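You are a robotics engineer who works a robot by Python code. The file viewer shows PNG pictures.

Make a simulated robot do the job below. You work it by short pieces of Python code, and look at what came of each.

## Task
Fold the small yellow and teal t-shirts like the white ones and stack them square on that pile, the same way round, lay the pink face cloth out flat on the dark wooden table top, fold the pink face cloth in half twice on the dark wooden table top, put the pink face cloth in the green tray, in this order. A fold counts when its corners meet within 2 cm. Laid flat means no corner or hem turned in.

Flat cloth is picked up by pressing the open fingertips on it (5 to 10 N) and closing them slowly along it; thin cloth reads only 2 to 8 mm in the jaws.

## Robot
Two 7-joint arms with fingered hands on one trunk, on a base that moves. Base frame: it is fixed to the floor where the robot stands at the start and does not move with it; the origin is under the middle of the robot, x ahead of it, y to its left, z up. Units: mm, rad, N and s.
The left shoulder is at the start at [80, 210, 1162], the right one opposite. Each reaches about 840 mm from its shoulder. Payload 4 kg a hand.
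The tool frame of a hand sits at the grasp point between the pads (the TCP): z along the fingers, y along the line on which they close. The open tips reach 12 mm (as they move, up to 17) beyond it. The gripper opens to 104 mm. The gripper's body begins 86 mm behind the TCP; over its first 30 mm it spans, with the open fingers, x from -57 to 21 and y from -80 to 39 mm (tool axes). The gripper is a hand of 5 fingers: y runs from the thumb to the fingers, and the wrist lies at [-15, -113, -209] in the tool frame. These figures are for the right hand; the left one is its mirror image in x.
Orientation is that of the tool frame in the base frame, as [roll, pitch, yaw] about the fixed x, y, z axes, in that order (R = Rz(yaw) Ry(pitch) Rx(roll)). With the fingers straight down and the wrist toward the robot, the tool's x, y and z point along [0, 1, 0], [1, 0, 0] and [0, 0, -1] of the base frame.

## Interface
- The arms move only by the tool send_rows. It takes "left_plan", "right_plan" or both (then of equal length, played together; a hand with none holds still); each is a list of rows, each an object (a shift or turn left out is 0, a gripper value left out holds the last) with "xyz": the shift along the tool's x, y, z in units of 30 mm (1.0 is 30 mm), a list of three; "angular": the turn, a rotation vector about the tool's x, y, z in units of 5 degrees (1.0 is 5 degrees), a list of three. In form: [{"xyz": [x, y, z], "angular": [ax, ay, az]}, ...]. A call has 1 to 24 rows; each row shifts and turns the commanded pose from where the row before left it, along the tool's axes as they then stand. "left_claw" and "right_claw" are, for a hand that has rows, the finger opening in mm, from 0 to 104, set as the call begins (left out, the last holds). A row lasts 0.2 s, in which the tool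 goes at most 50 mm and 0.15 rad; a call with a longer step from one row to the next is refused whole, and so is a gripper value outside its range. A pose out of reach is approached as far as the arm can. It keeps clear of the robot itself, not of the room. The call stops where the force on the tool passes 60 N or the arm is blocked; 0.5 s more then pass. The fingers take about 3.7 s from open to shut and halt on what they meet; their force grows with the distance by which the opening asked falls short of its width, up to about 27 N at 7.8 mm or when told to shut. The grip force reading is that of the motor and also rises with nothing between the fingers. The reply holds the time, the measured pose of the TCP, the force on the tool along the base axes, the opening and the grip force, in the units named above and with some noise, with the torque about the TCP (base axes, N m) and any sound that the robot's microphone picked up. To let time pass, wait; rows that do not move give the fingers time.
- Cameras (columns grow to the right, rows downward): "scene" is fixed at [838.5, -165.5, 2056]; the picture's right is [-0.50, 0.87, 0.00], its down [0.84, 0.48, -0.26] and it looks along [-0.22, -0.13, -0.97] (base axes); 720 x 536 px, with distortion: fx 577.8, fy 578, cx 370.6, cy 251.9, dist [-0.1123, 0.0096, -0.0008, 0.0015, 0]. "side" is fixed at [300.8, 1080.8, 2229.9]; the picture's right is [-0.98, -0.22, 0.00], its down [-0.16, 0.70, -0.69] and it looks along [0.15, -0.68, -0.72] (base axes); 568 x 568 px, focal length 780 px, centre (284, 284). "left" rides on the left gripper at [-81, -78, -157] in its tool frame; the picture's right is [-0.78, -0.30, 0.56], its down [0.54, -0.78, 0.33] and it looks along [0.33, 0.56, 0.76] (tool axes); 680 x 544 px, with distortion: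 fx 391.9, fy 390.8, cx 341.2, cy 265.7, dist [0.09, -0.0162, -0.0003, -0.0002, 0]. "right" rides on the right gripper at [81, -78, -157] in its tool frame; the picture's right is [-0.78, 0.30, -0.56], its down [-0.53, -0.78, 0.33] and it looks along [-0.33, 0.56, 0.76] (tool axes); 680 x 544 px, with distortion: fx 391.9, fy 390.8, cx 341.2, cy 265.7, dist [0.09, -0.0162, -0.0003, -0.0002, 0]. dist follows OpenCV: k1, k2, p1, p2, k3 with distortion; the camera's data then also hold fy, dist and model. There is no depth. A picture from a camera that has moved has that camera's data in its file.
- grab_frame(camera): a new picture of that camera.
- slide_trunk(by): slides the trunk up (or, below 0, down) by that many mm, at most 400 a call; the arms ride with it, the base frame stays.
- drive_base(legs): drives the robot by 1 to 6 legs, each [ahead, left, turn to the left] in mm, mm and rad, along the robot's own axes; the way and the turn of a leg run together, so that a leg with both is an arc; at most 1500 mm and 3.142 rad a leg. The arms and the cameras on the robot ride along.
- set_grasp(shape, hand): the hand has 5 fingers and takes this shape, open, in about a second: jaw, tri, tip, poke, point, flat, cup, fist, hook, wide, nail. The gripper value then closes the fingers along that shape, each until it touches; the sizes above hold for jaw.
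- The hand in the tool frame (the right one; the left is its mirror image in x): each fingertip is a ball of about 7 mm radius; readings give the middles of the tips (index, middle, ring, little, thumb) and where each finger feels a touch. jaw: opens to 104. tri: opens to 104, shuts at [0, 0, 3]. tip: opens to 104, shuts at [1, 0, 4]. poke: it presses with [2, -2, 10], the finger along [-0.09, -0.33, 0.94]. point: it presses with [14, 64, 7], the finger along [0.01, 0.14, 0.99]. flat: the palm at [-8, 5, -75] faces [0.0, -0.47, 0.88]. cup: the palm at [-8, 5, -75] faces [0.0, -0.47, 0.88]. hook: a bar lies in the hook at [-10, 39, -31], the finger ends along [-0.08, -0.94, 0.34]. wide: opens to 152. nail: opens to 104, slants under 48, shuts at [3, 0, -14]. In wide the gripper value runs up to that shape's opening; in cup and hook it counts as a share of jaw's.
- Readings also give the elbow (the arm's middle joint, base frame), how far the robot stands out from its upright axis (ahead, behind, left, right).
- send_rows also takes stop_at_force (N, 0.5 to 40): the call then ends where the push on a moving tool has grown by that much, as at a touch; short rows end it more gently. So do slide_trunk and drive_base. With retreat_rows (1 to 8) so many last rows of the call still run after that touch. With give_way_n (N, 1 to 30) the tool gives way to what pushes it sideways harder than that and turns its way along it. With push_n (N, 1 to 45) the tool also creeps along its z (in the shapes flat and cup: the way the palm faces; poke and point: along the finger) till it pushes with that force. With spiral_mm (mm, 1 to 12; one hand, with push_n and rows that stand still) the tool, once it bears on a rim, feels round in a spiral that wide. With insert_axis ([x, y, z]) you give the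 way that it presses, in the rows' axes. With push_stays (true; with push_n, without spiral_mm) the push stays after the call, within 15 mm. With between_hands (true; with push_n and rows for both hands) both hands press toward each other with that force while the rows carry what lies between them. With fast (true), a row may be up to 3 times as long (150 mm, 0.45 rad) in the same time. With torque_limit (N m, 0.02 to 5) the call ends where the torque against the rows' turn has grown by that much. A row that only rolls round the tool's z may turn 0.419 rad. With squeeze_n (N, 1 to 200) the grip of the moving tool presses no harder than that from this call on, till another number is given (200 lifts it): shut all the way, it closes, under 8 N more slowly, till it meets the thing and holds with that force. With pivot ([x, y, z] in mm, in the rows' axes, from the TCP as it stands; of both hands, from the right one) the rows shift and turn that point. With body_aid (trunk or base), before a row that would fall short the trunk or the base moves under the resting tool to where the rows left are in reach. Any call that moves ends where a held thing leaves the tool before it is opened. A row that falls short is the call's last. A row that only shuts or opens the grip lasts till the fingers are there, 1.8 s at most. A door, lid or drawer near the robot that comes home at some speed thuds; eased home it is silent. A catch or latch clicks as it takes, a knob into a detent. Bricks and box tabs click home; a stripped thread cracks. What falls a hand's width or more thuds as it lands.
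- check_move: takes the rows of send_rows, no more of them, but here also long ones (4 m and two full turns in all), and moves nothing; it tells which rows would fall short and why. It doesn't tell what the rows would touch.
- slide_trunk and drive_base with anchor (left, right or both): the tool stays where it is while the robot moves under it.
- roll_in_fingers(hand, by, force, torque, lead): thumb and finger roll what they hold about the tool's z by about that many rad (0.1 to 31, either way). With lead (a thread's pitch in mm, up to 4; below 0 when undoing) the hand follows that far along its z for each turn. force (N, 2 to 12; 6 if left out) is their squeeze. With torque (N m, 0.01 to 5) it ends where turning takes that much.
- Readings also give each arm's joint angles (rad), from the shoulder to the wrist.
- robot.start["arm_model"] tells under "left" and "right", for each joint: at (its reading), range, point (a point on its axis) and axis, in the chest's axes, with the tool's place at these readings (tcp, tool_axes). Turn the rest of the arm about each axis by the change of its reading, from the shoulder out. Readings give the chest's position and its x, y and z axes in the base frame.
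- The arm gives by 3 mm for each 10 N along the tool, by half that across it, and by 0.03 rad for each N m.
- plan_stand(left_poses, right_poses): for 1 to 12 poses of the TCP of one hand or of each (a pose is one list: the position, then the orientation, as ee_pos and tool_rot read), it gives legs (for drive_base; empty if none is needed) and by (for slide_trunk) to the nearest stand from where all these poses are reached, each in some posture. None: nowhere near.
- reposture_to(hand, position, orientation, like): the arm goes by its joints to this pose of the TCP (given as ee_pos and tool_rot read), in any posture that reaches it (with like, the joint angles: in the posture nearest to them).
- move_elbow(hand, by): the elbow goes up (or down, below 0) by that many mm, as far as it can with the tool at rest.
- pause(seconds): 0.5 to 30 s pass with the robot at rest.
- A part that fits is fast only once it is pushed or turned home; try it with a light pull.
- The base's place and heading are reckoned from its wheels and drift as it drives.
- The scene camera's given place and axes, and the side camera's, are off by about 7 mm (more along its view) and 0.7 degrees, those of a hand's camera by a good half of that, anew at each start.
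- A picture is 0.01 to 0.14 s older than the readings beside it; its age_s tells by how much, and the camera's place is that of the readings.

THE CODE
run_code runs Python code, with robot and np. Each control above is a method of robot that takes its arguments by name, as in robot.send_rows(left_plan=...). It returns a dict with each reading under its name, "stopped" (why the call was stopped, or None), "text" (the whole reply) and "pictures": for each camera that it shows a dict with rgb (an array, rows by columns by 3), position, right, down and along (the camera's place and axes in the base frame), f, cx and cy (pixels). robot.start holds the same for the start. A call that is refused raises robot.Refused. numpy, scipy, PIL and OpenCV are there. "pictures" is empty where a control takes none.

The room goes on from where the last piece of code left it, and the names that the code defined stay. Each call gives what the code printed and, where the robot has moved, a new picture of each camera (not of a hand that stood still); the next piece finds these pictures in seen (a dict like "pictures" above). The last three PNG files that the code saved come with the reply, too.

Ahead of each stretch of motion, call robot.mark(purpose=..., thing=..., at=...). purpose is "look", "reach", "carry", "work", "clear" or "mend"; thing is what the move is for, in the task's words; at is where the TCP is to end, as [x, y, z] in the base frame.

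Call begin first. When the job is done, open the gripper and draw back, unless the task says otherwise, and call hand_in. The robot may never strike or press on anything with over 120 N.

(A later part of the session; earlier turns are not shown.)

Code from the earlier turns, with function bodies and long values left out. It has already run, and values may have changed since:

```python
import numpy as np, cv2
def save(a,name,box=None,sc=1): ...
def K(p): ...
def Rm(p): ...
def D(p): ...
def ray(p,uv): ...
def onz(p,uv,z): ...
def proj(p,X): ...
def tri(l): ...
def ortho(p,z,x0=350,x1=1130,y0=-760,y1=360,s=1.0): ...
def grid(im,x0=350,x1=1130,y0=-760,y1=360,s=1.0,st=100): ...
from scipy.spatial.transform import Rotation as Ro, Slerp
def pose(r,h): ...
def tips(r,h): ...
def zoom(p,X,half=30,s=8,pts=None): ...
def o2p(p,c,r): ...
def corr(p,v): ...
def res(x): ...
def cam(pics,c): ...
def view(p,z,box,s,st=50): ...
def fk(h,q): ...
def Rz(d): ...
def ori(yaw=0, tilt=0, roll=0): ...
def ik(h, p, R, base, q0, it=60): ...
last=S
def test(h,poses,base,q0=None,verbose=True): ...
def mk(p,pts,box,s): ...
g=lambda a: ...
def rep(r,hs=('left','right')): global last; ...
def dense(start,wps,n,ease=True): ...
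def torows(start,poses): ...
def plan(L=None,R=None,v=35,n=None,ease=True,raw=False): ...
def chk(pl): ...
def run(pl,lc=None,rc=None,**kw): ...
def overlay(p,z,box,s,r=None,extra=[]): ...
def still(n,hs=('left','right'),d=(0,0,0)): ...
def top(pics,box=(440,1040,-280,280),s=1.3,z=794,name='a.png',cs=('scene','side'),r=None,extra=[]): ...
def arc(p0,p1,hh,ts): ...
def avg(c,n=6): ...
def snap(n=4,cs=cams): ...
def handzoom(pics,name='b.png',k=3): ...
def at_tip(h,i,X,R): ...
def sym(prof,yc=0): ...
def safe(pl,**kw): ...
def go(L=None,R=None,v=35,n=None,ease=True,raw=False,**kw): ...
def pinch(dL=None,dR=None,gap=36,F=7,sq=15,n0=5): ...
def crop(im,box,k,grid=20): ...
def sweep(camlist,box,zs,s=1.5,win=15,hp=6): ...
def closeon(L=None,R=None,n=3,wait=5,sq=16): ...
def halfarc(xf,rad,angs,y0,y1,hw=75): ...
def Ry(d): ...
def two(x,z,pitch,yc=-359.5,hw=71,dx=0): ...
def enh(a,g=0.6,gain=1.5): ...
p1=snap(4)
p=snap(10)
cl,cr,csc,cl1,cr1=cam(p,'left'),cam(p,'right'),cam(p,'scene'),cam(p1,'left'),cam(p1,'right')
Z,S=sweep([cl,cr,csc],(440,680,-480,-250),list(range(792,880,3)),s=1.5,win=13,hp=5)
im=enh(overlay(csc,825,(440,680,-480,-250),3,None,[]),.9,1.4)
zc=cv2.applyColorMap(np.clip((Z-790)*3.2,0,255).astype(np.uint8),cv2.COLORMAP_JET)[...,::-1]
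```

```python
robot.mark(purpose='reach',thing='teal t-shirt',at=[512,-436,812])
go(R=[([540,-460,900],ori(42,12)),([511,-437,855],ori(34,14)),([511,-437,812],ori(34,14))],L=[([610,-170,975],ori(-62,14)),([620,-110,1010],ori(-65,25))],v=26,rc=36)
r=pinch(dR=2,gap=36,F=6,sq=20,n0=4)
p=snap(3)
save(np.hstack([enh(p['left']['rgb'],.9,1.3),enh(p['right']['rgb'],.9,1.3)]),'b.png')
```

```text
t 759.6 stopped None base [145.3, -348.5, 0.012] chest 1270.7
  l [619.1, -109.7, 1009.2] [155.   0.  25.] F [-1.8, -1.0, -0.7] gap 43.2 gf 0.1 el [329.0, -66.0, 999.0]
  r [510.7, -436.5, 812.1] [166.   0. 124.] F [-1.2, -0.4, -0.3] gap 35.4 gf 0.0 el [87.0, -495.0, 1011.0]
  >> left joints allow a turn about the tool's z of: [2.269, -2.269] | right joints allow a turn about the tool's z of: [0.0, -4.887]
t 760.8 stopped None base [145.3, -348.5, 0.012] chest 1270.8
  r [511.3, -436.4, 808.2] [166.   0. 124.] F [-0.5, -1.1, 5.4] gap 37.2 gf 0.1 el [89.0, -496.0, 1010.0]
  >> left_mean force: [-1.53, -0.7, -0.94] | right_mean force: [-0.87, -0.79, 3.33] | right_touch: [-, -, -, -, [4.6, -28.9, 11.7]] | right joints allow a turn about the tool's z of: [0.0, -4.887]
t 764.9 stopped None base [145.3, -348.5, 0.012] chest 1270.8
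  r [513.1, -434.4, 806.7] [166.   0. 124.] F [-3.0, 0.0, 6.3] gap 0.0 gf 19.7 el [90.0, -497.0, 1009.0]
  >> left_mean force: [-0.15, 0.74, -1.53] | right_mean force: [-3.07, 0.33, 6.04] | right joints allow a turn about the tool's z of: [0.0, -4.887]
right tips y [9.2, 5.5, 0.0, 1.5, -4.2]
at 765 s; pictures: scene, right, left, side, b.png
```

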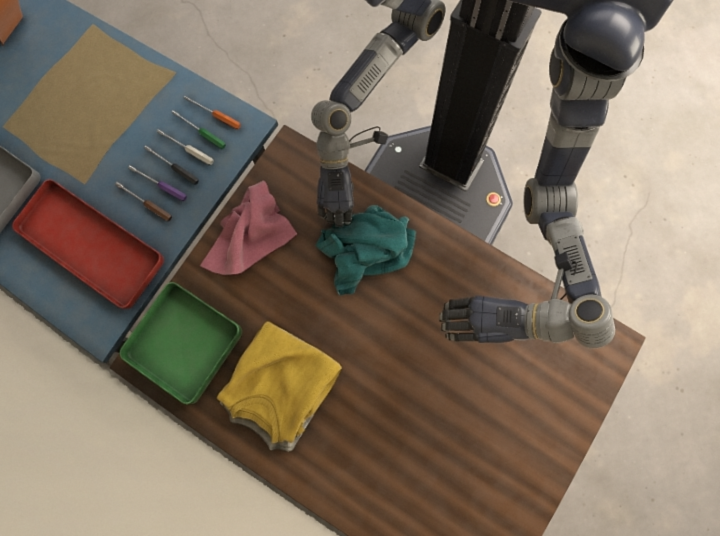

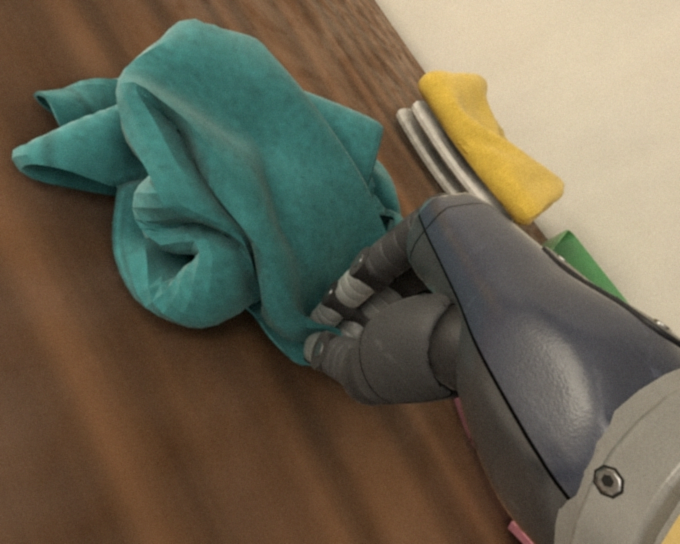

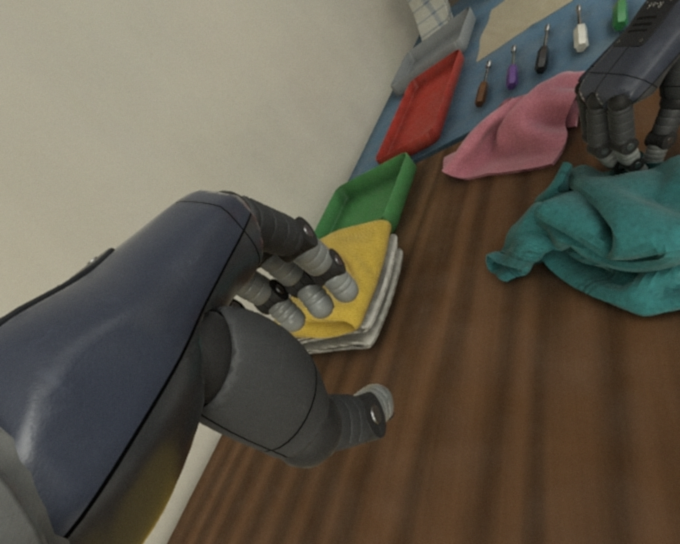

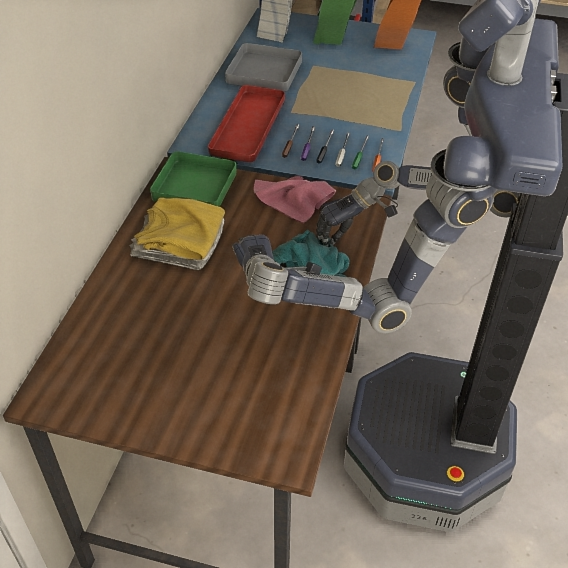

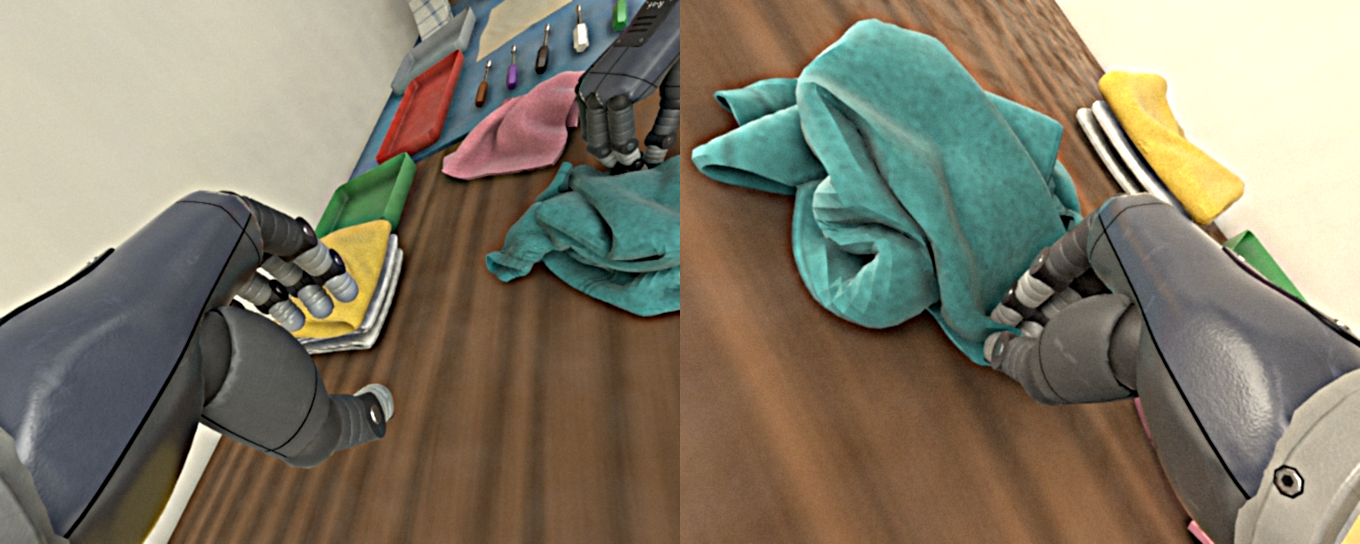

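```python
robot.mark(purpose='carry',thing='teal t-shirt',at=[570,-350,1290])
go(R=[([520,-425,900],ori(38,16)),([545,-390,1080],ori(50,24)),([570,-350,1290],ori(60,34))],L=[([620,-100,1030],ori(-65,30)),([620,-90,1070],ori(-65,38)),([620,-80,1110],ori(-65,45))],v=36)
print([t[1] for t in last['right_fingertips']])
rep(robot.pause(seconds=0.6))
p=snap(6)
save(np.hstack([enh(p['left']['rgb'],.9,1.3),enh(p['right']['rgb'],.9,1.3)]),'b.png')
save(np.hstack([enh(crop(p['scene']['rgb'],(240,130,460,350),3.2),.9,1.4),enh(crop(p['side']['rgb'],(220,80,440,300),3.2),.9,1.4)]),'a.png')
```

```text
t 769.4 stopped None base [145.3, -348.5, 0.012] chest 1270.7
  l [620.1, -80.6, 1109.4] [135.   0.  25.] F [-0.1, -0.3, -3.2] gap 43.2 gf 0.1 el [343.0, -31.0, 1016.0]
  r [571.4, -352.1, 1286.8] [146.  -0. 150.] F [-0.5, 1.9, -1.6] gap 0.0 gf 20.2 el [471.0, -614.0, 1106.0]
  >> left joints allow a turn about the tool's z of: [1.92, -2.094] | right joints allow a turn about the tool's z of: [1.745, -2.443]
[9.2, 3.9, 0.0, 0.8, -4.2]
t 770.1 stopped None base [145.3, -348.5, 0.012] chest 1270.8
  l [620.1, -80.6, 1109.4] [135.   0.  25.] F [-0.4, -0.4, -3.2] gap 43.2 gf 0.0 el [343.0, -31.0, 1016.0]
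  r [571.4, -352.2, 1286.8] [146.  -0. 150.] F [0.1, 2.1, -2.1] gap 0.0 gf 20.0 el [471.0, -614.0, 1106.0]
  >> left_mean force: [-0.43, -0.3, -3.21] | right_mean force: [-0.42, 2.33, -2.07]
at 774 s; pictures: scene, right, left, side, b.png, a.png
```

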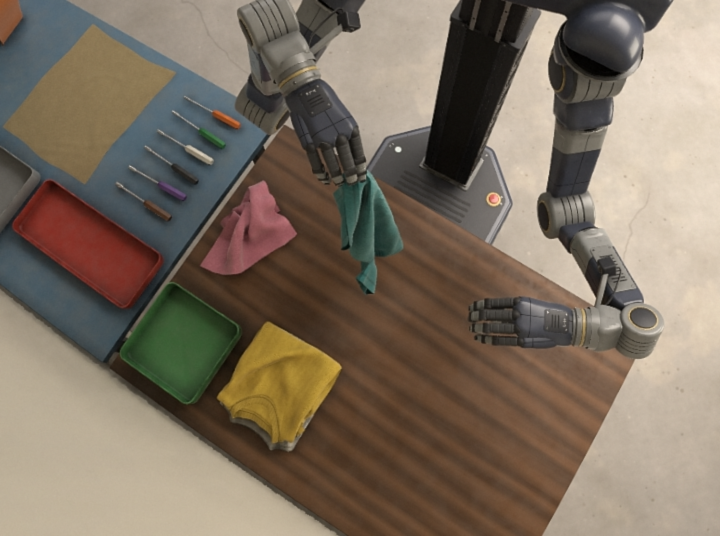

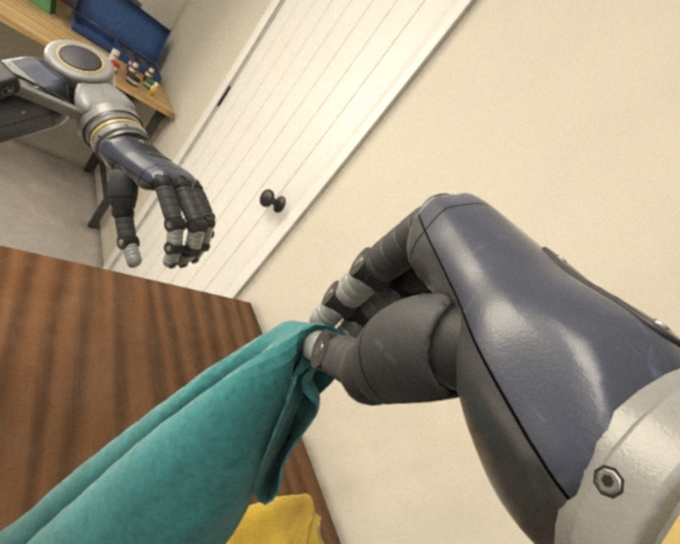

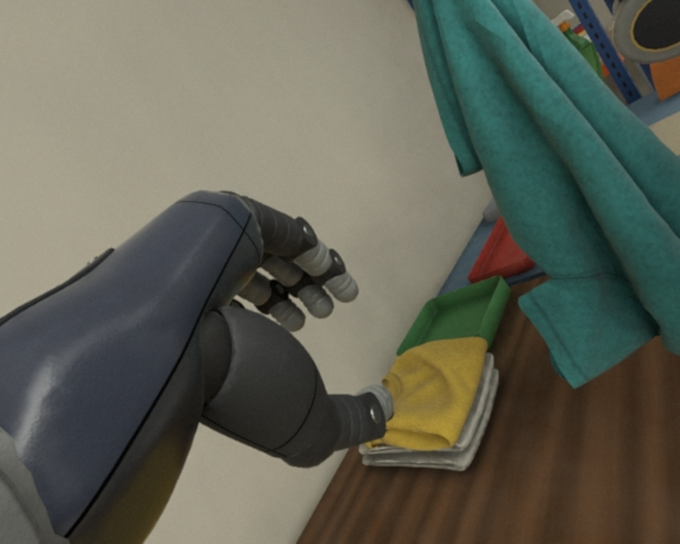

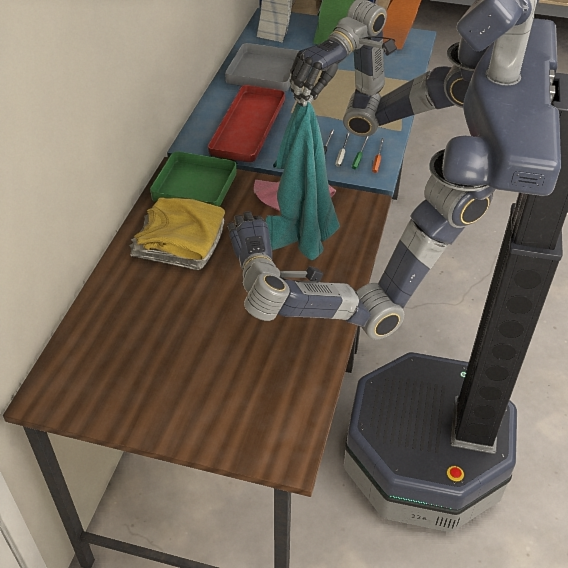

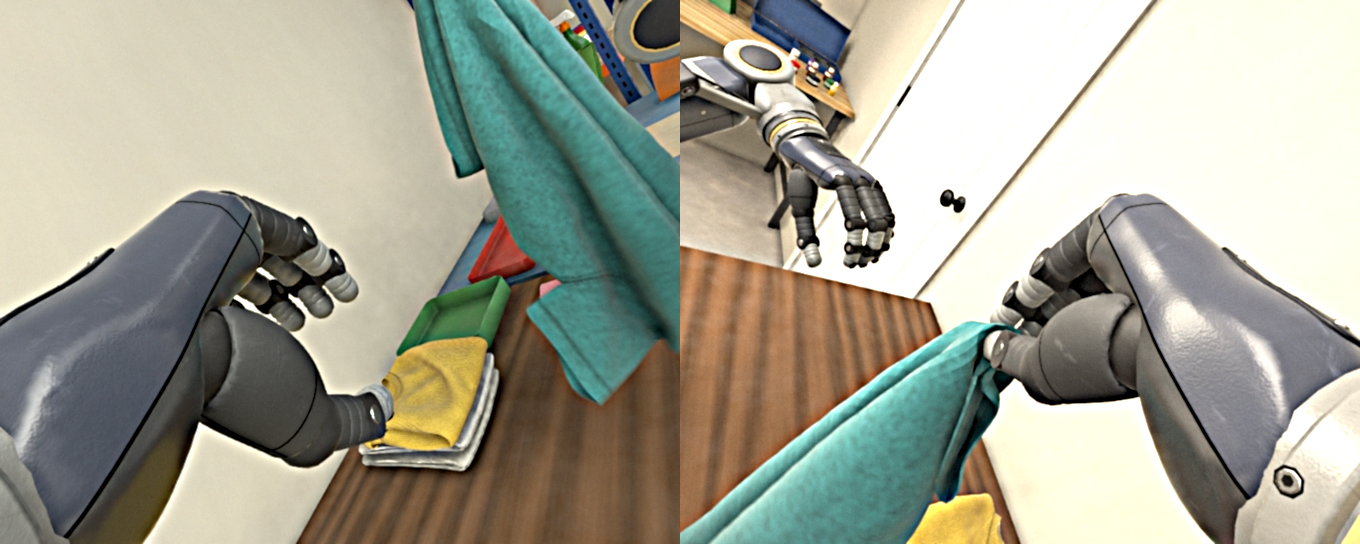

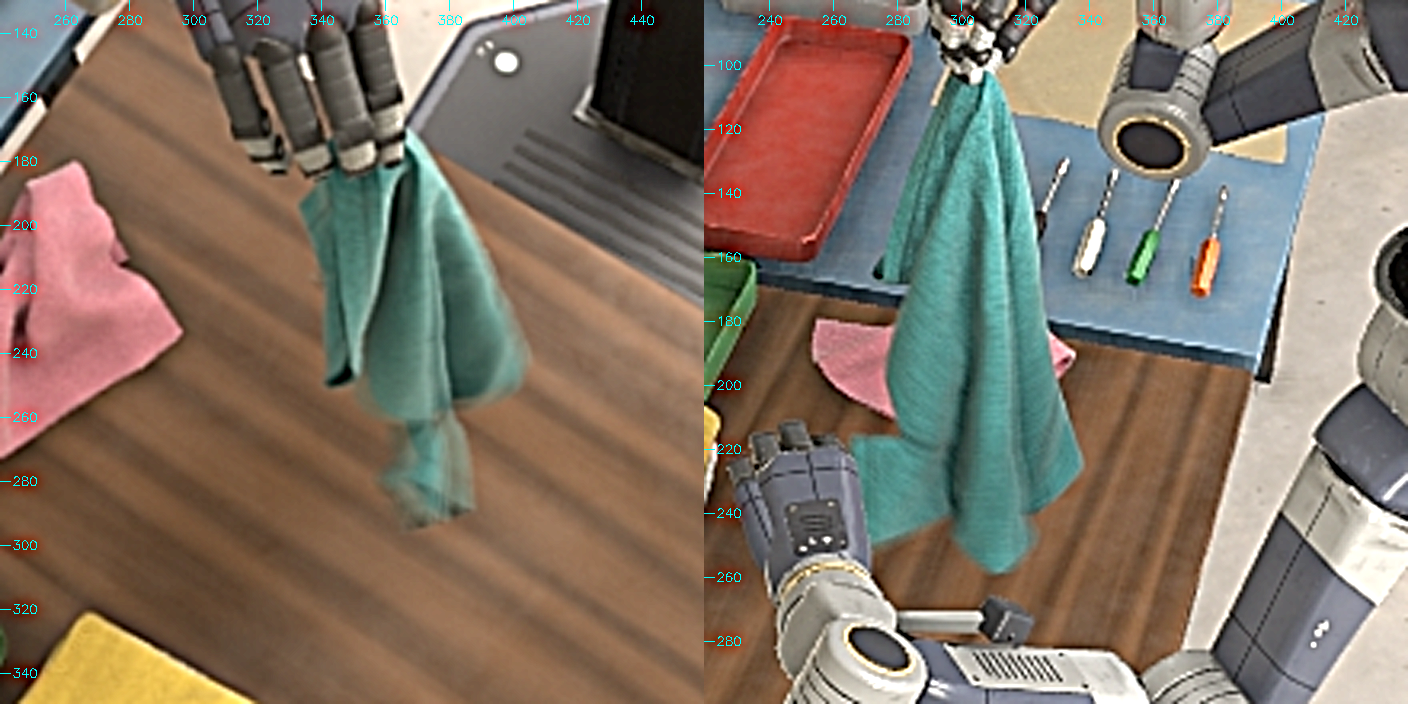

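```python
rep(robot.pause(seconds=2.0))
p=snap(5)
save(np.hstack([enh(crop(p['left']['rgb'],(380,0,680,420),2.2),.9,1.5),enh(crop(p['right']['rgb'],(60,290,380,544),3.6)[:914],.9,1.5)[np.r_[0:914,[913]*10]][:,-800:]]),'b.png')
save(np.hstack([enh(crop(p['scene']['rgb'],(310,160,420,310),6),.9,1.4),enh(crop(p['side']['rgb'],(250,90,360,270),5),.9,1.4)]),'a.png')
```

```text
t 775.7 stopped None base [145.3, -348.5, 0.012] chest 1270.8
  l [620.1, -80.6, 1109.4] [135.   0.  25.] F [-0.4, -0.4, -2.8] gap 43.2 gf 0.0 el [343.0, -31.0, 1016.0]
  r [571.4, -352.2, 1286.8] [146.  -0. 150.] F [0.5, 2.6, -2.3] gap 0.0 gf 20.4 el [471.0, -614.0, 1106.0]
  >> left_mean force: [-0.51, -0.42, -2.91] | right_mean force: [0.67, 2.45, -2.25]
at 776 s; pictures: scene, side, b.png, a.png
```

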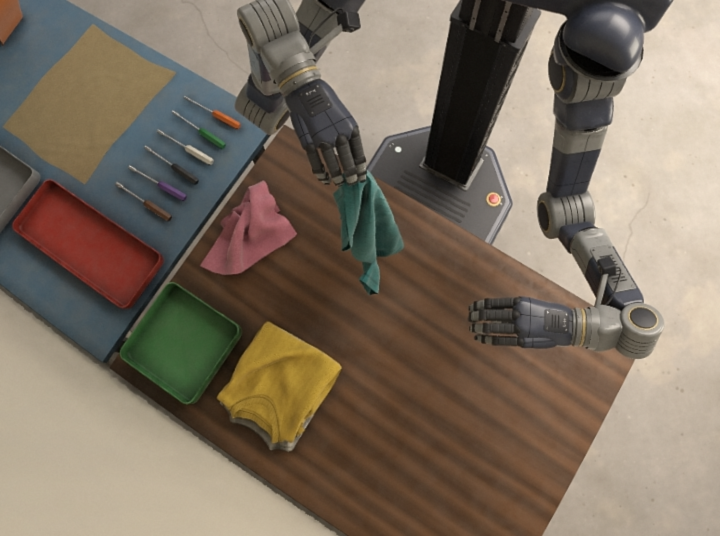

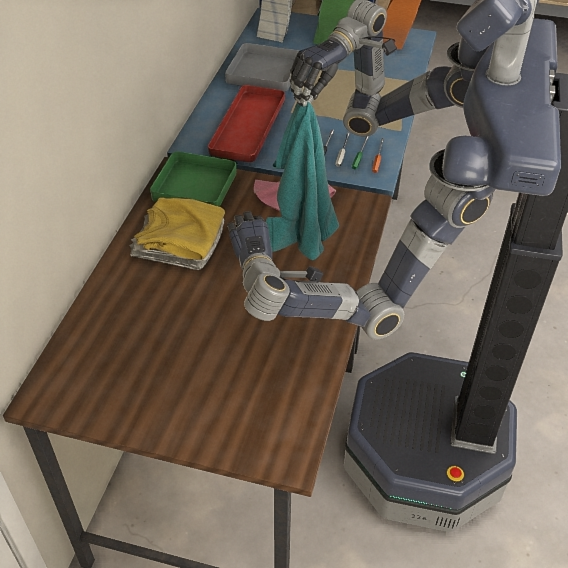

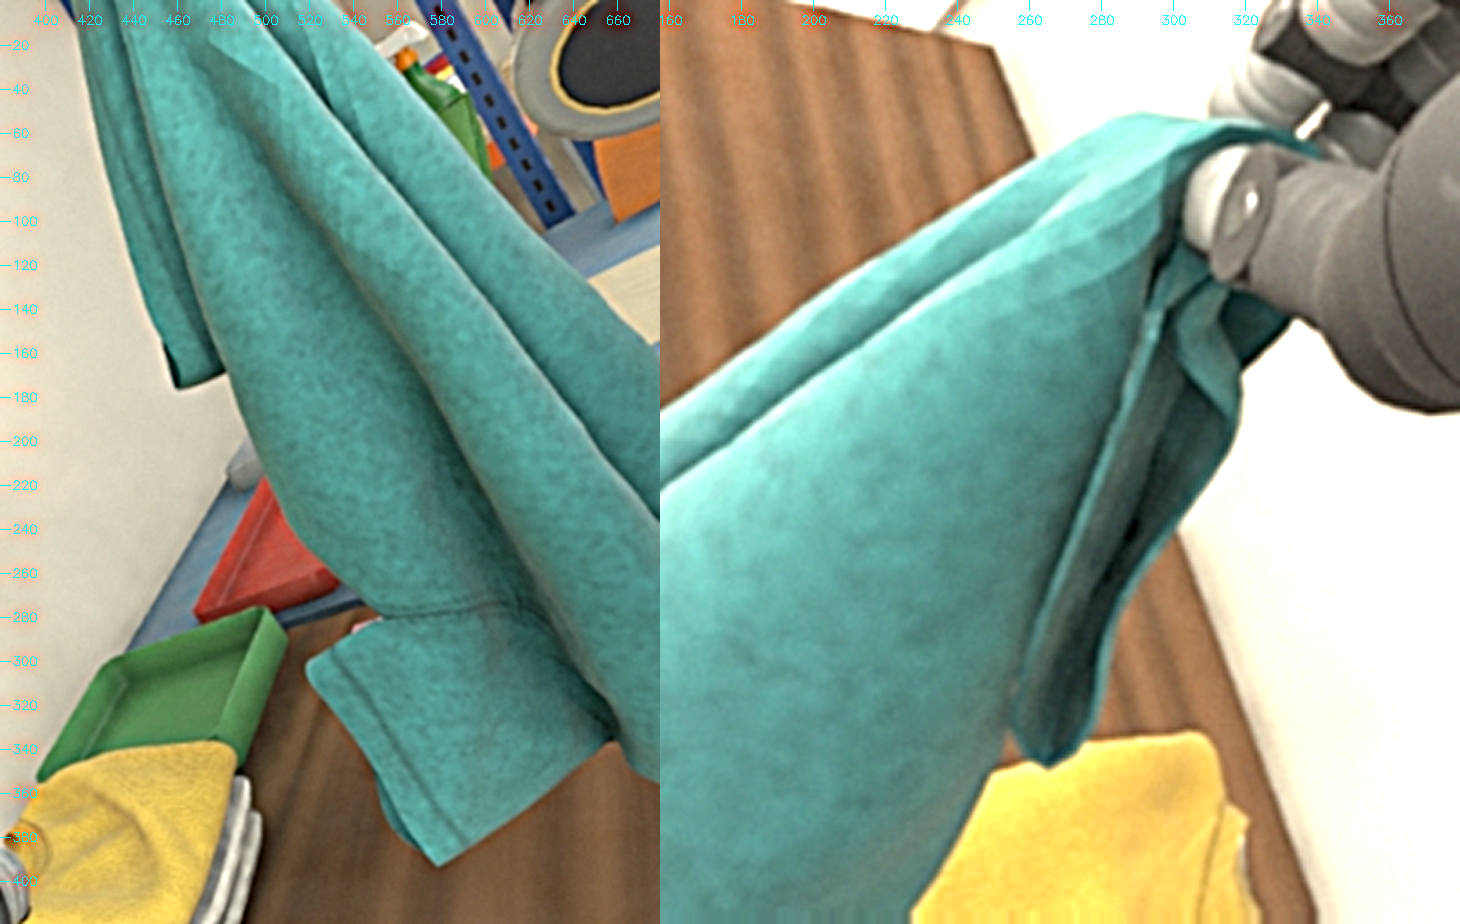

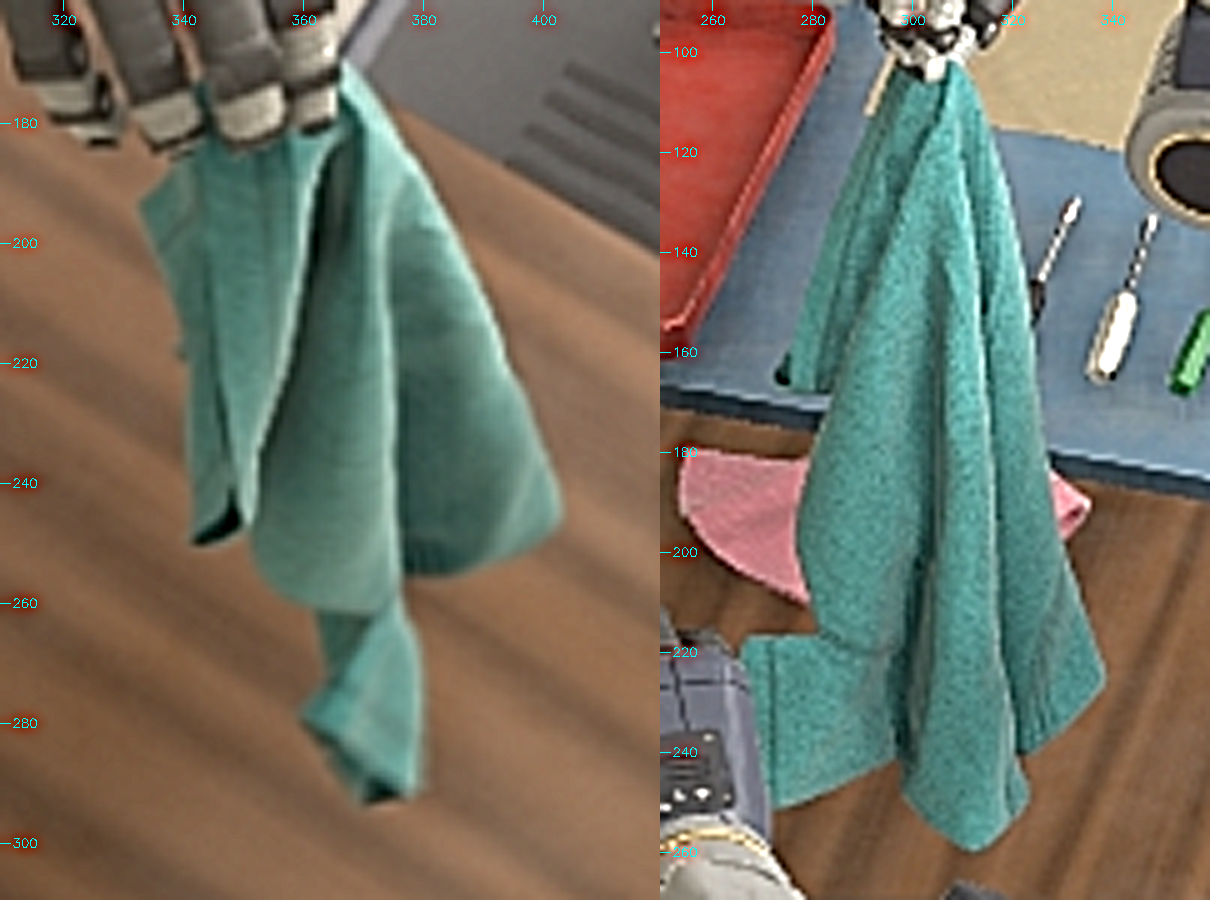

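```python
cl,cr,csc,csd=[cam(p,c) for c in('left','right','scene','side')]
print('hem loop',tri([(cl,(460,176)),(csc,(342,250)),(csd,(274,167))]),tri([(cl,(460,176)),(cr,(265,502))]))
print('hem loop2',tri([(cl,(481,169)),(csd,(283,167))]))
print('slv armpit corner',tri([(cl,(519,303)),(csd,(266,217))]))
print('slv tip',tri([(cl,(579,393)),(csc,(370,293))]))
print('armpit',tri([(cl,(553,279)),(csd,(281,217))]))
print('low right',tri([(csc,(403,246)),(csd,(338,226))]))
print('A?',tri([(csc,(333,194)),(cr,(317,395))]),tri([(csc,(339,218)),(cr,(265,502))]))
print('bottom',onz(csd,(312,260),820))
```

```text
hem loop (array([ 642.8, -344.6, 1106.3]), [4.3, 2.0, 3.6]) (array([ 656.8, -356.9, 1108.3]), [5.1, 5.1])
hem loop2 (array([ 623.6, -348.3, 1103. ]), [4.8, 4.8])
slv armpit corner (array([ 653.1, -308.1,  976. ]), [3.0, 3.0])
slv tip (array([ 648.2, -290. ,  874.8]), [3.4, 3.4])
armpit (array([ 613.2, -302.8,  990.7]), [0.8, 0.8])
low right (array([ 510.8, -287.8,  980.4]), [41.4, 41.4])
A? (array([ 599.3, -366.8, 1250. ]), [9.8, 9.8]) (array([ 611.9, -370.8, 1164.7]), [3.8, 3.8])
bottom [ 539.93574079 -349.02479165  820.        ]
at 776 s; pictures: none, as the robot has not moved
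```

```python
p=snap(16,cs=('side','scene'))
save(np.hstack([enh(crop(p['side']['rgb'],(275,180,350,270),10),.9,1.5),enh(crop(p['scene']['rgb'],(350,190,415,280),10),.9,1.6)]),'a.png')
```

```text
at 776 s; pictures: a.png
```

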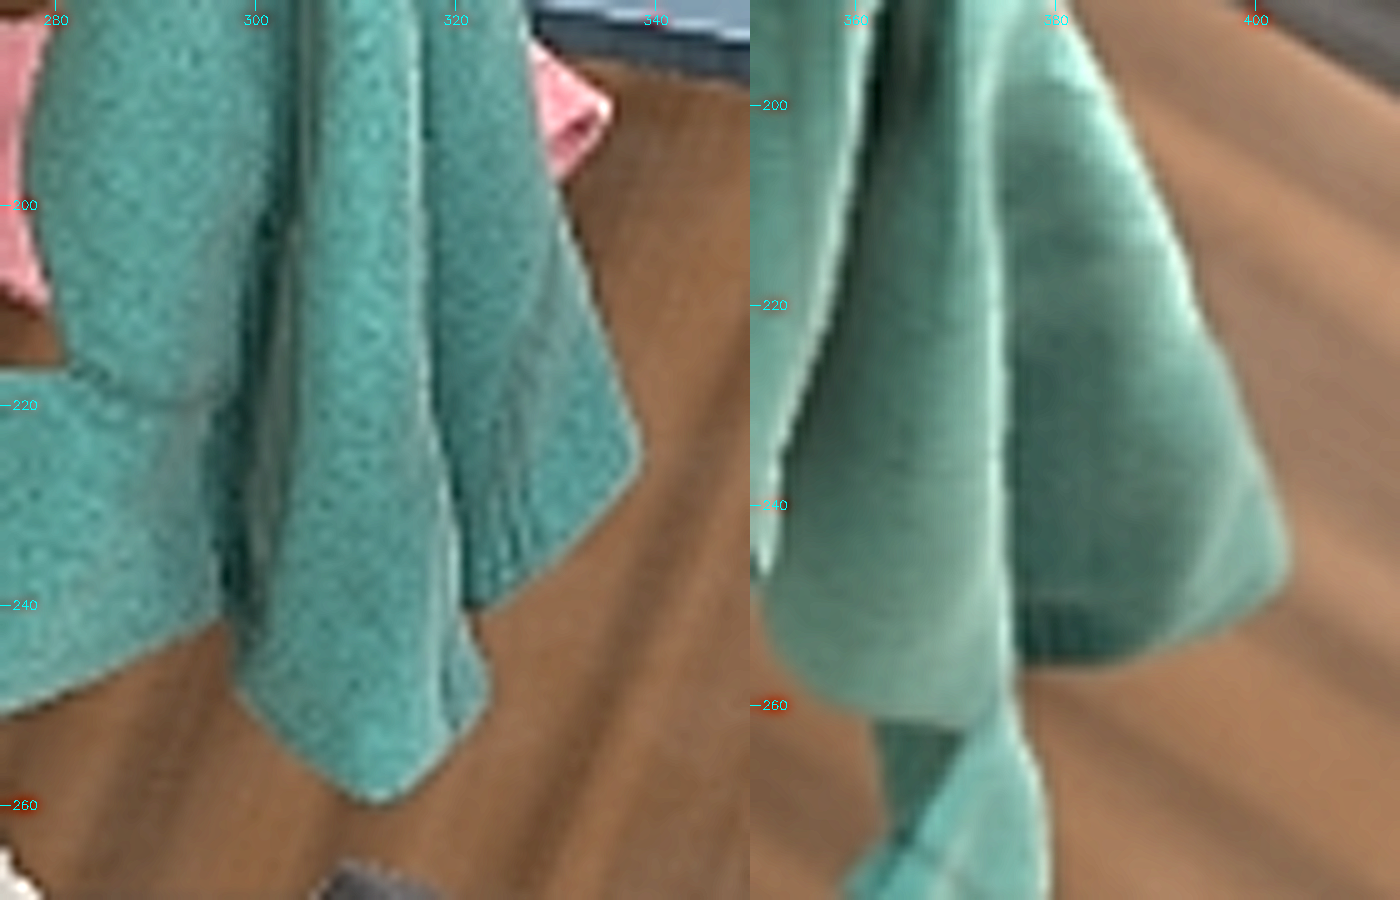

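```python
print(tri([(csc,(403,246)),(csd,(312,260))]))
robot.mark(purpose='look',thing='teal t-shirt',at=[560,-130,1010])
go(L=[([560,-130,1010],ori(-72,32))],v=30)
p=snap(8)
save(enh(crop(p['left']['rgb'],(340,0,680,480),2.3),.9,1.6),'b.png')
```

```text
(array([ 527.4, -280.4,  888.4]), [1.1, 1.1])
t 778.0 stopped None base [145.3, -348.5, 0.012] chest 1270.1
  l [560.1, -130.4, 1010.4] [148.   0.  18.] F [-0.3, 0.6, 0.7] gap 43.2 gf 0.0 el [284.0, -68.0, 984.0]
  >> left joints allow a turn about the tool's z of: [2.269, -2.269]
at 778 s; pictures: scene, left, side, b.png
```

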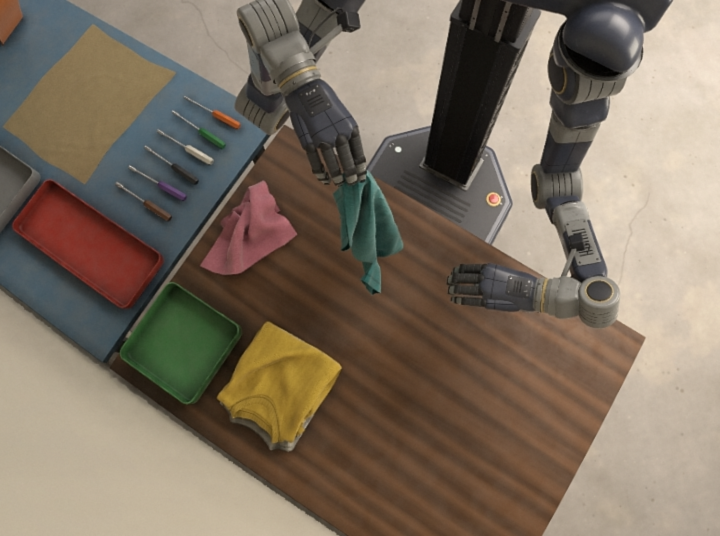

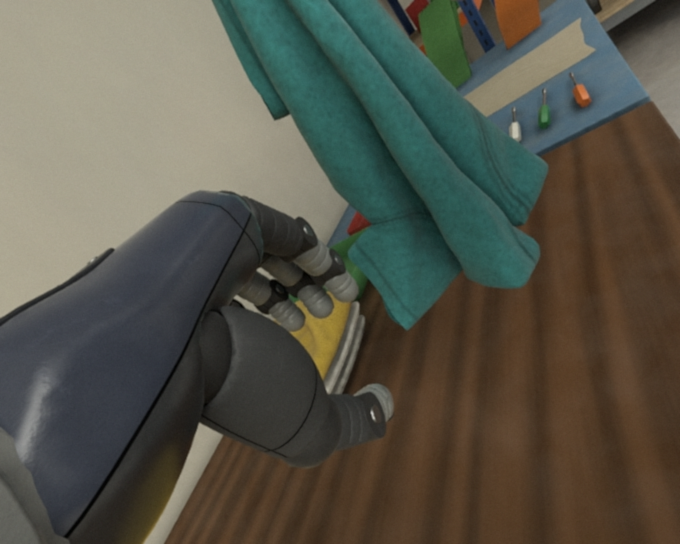

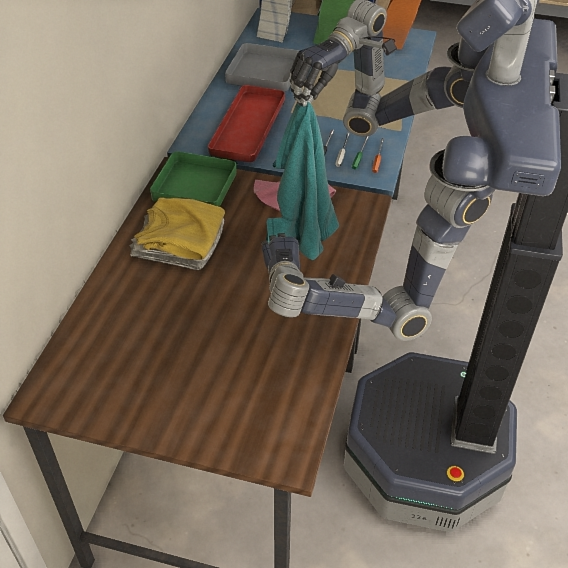

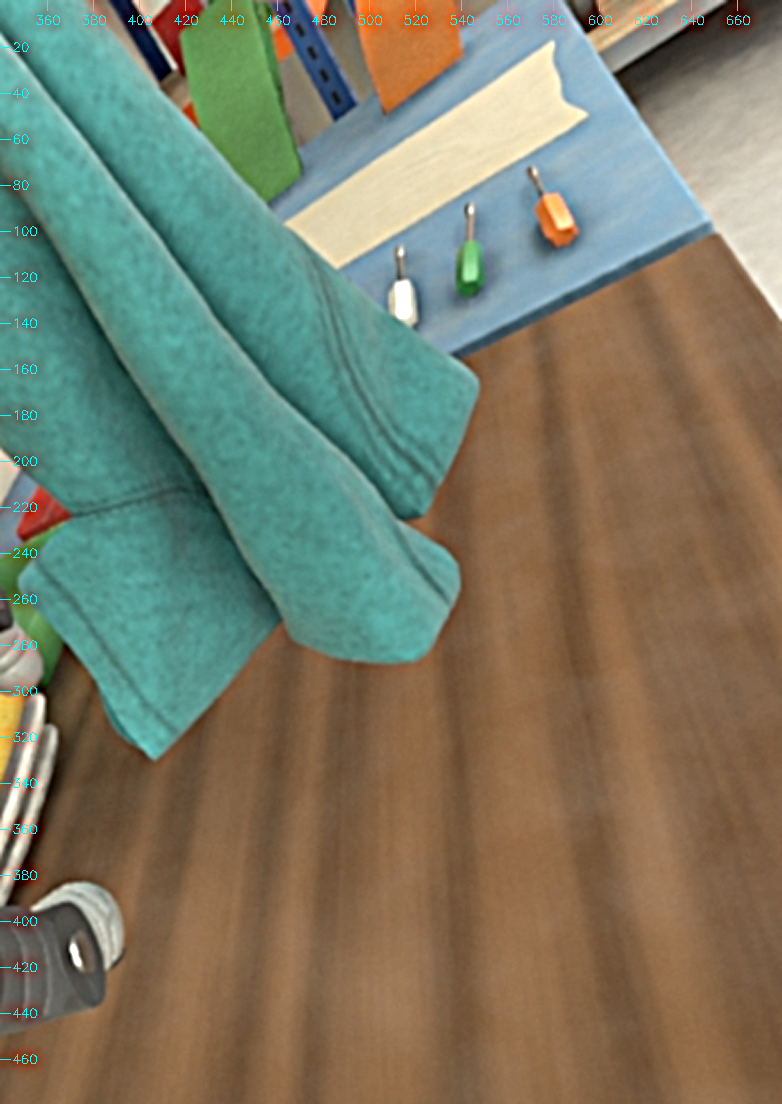

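```python
cl0=cl; cl=cam(p,'left'); csd=cam(p,'side'); csc=cam(p,'scene')
print('edge',tri([(cl,(547,168)),(csd,(338,226))]))
print('edge2',tri([(cl,(522,224)),(csd,(322,241))]))
print('stitch top',tri([(cl,(474,108)),(csd,(331,203))]))
print('low',tri([(cl,(521,286)),(csd,(312,260))]),tri([(cl,(539,252)),(csd,(323,248))]))
print('B',tri([(cl,(276,119)),(cl0,(460,176))]),tri([(cl,(289,114)),(cl0,(481,169))]))
save(np.hstack([enh(crop(p['left']['rgb'],(440,80,570,300),4.6),.9,1.8),enh(crop(p['left']['rgb'],(200,0,330,220),4.6),.9,1.8)]),'b.png')
```

```text
edge (array([ 484.3, -377. ,  924.7]), [1.3, 1.3])
edge2 (array([ 514. , -325.5,  913.4]), [0.7, 0.7])
stitch top (array([ 503.6, -356.9, 1011.9]), [1.8, 1.8])
low (array([ 528.1, -275.6,  891.6]), [0.7, 0.7]) (array([ 516.7, -345.7,  868.2]), [4.4, 4.4])
B (array([ 648.9, -348.5, 1106.6]), [0.4, 0.4]) (array([ 622.6, -329.8, 1103.7]), [1.5, 1.5])
at 778 s; pictures: b.png
```

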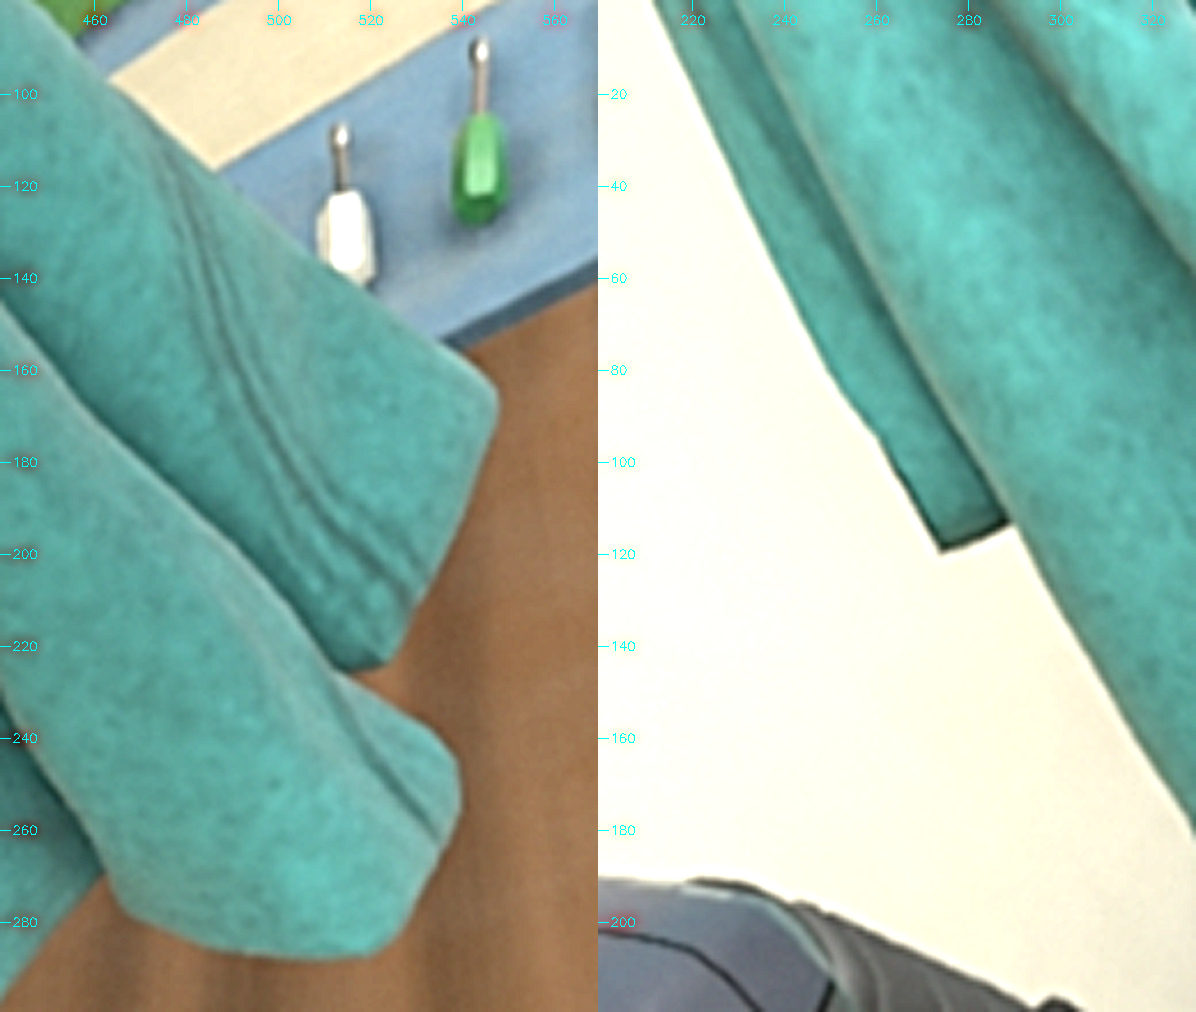

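```python
def peg(h,psi,down):
    # fingers point against heading psi (deg) and 'down' degrees downward; thumb toward the robot
    z=np.array([-np.cos(np.radians(psi))*np.cos(np.radians(down)),-np.sin(np.radians(psi))*np.cos(np.radians(down)),-np.sin(np.radians(down))])
    y=np.array([np.sin(np.radians(psi)),-np.cos(np.radians(psi)),0])*(1 if h=='left' else -1)
    return np.column_stack([np.cross(y,z),y,z])
Rp=peg('left',60,25); Bp=np.array([610,-284,1110.])
pre=Bp-Rp[:,2]*75
robot.mark(purpose='reach',thing='teal t-shirt',at=list(Bp))
pl=plan(L=[([610,-150,1090],Ro.from_matrix(np.array([ori(-72,32),Rp])).mean().as_matrix()),(pre,Rp)],R=[([571,-352,1287],ori(88,30)),([571,-352,1287],ori(114,28))],v=25)
print(len(pl['left_plan']),robot.check_move(**pl)['text'][:600],pre)
```

```text
12 every row is in reach
left fingertips at the last pose, as now bent (base frame): [[665.0, -244.0, 1146.0], [669.0, -237.0, 1131.0], [674.0, -228.0, 1117.0], [685.0, -215.0, 1108.0], [616.0, -212.0, 1141.0]]
right fingertips at the last pose, as now bent (base frame): [[564.0, -342.0, 1288.0], [579.0, -341.0, 1285.0], [596.0, -341.0, 1288.0], [612.0, -338.0, 1299.0], [572.0, -354.0, 1282.0]] [ 643.98654201 -225.13358246 1141.69636963]
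at 778 s; pictures: scene, side
```

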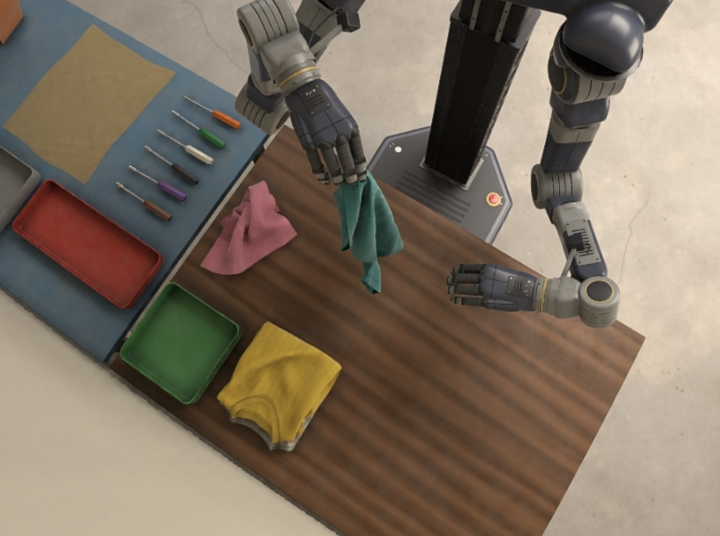

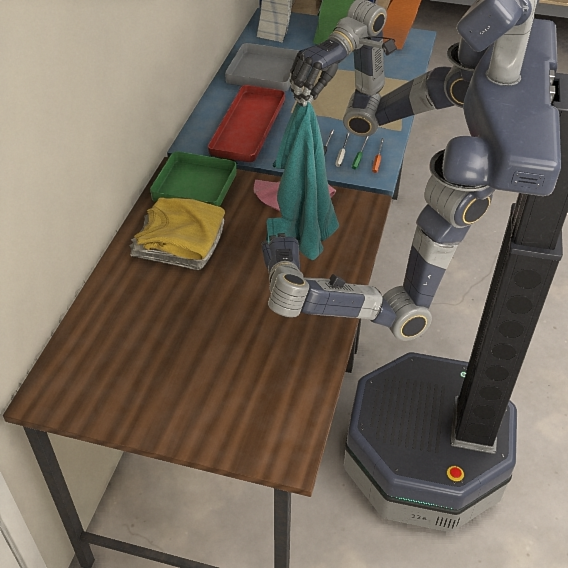

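```python
pl=plan(L=[([610,-150,1090],Ro.from_matrix(np.array([ori(-72,32),Rp])).mean().as_matrix()),(pre,Rp)],R=[([571,-352,1287],ori(88,30)),([571,-352,1287],ori(114,28))],n=16)
safe(pl,lc=46)
rep(robot.pause(seconds=1.5))
p=snap(4)
save(np.hstack([enh(p['left']['rgb'],.9,1.4),enh(p['right']['rgb'],.9,1.3)]),'b.png')
save(np.hstack([enh(crop(p['scene']['rgb'],(310,160,440,310),6),.9,1.4),enh(crop(p['side']['rgb'],(240,90,360,270),5),.9,1.4)]),'a.png')
```

```text
t 781.7 stopped None base [145.3, -348.5, 0.012] chest 1270.2
  l [643.8, -225.1, 1142.1] [179.  65.  60.] F [0.1, 1.7, -2.5] gap 45.3 gf 0.0 el [395.0, -36.0, 1046.0]
  r [571.5, -352.1, 1287.4] [ 152.    0. -156.] F [-0.7, 0.4, 0.3] gap 0.0 gf 19.9 el [504.0, -635.0, 1186.0]
  >> left joints allow a turn about the tool's z of: [1.222, -2.094] | right joints allow a turn about the tool's z of: [2.618, -0.698]
t 783.2 stopped None base [145.3, -348.5, 0.012] chest 1270.2
  l [643.8, -224.9, 1141.9] [179.  65.  60.] F [0.0, 2.0, -2.4] gap 45.3 gf 0.1 el [395.0, -36.0, 1046.0]
  r [571.4, -352.0, 1287.2] [ 152.    0. -156.] F [-0.7, 1.0, 0.2] gap 0.0 gf 20.1 el [504.0, -635.0, 1186.0]
  >> left_mean force: [-0.17, 1.75, -2.57] | right_mean force: [-0.5, 0.46, 0.28]
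at 783 s; pictures: scene, right, left, side, b.png, a.png
```

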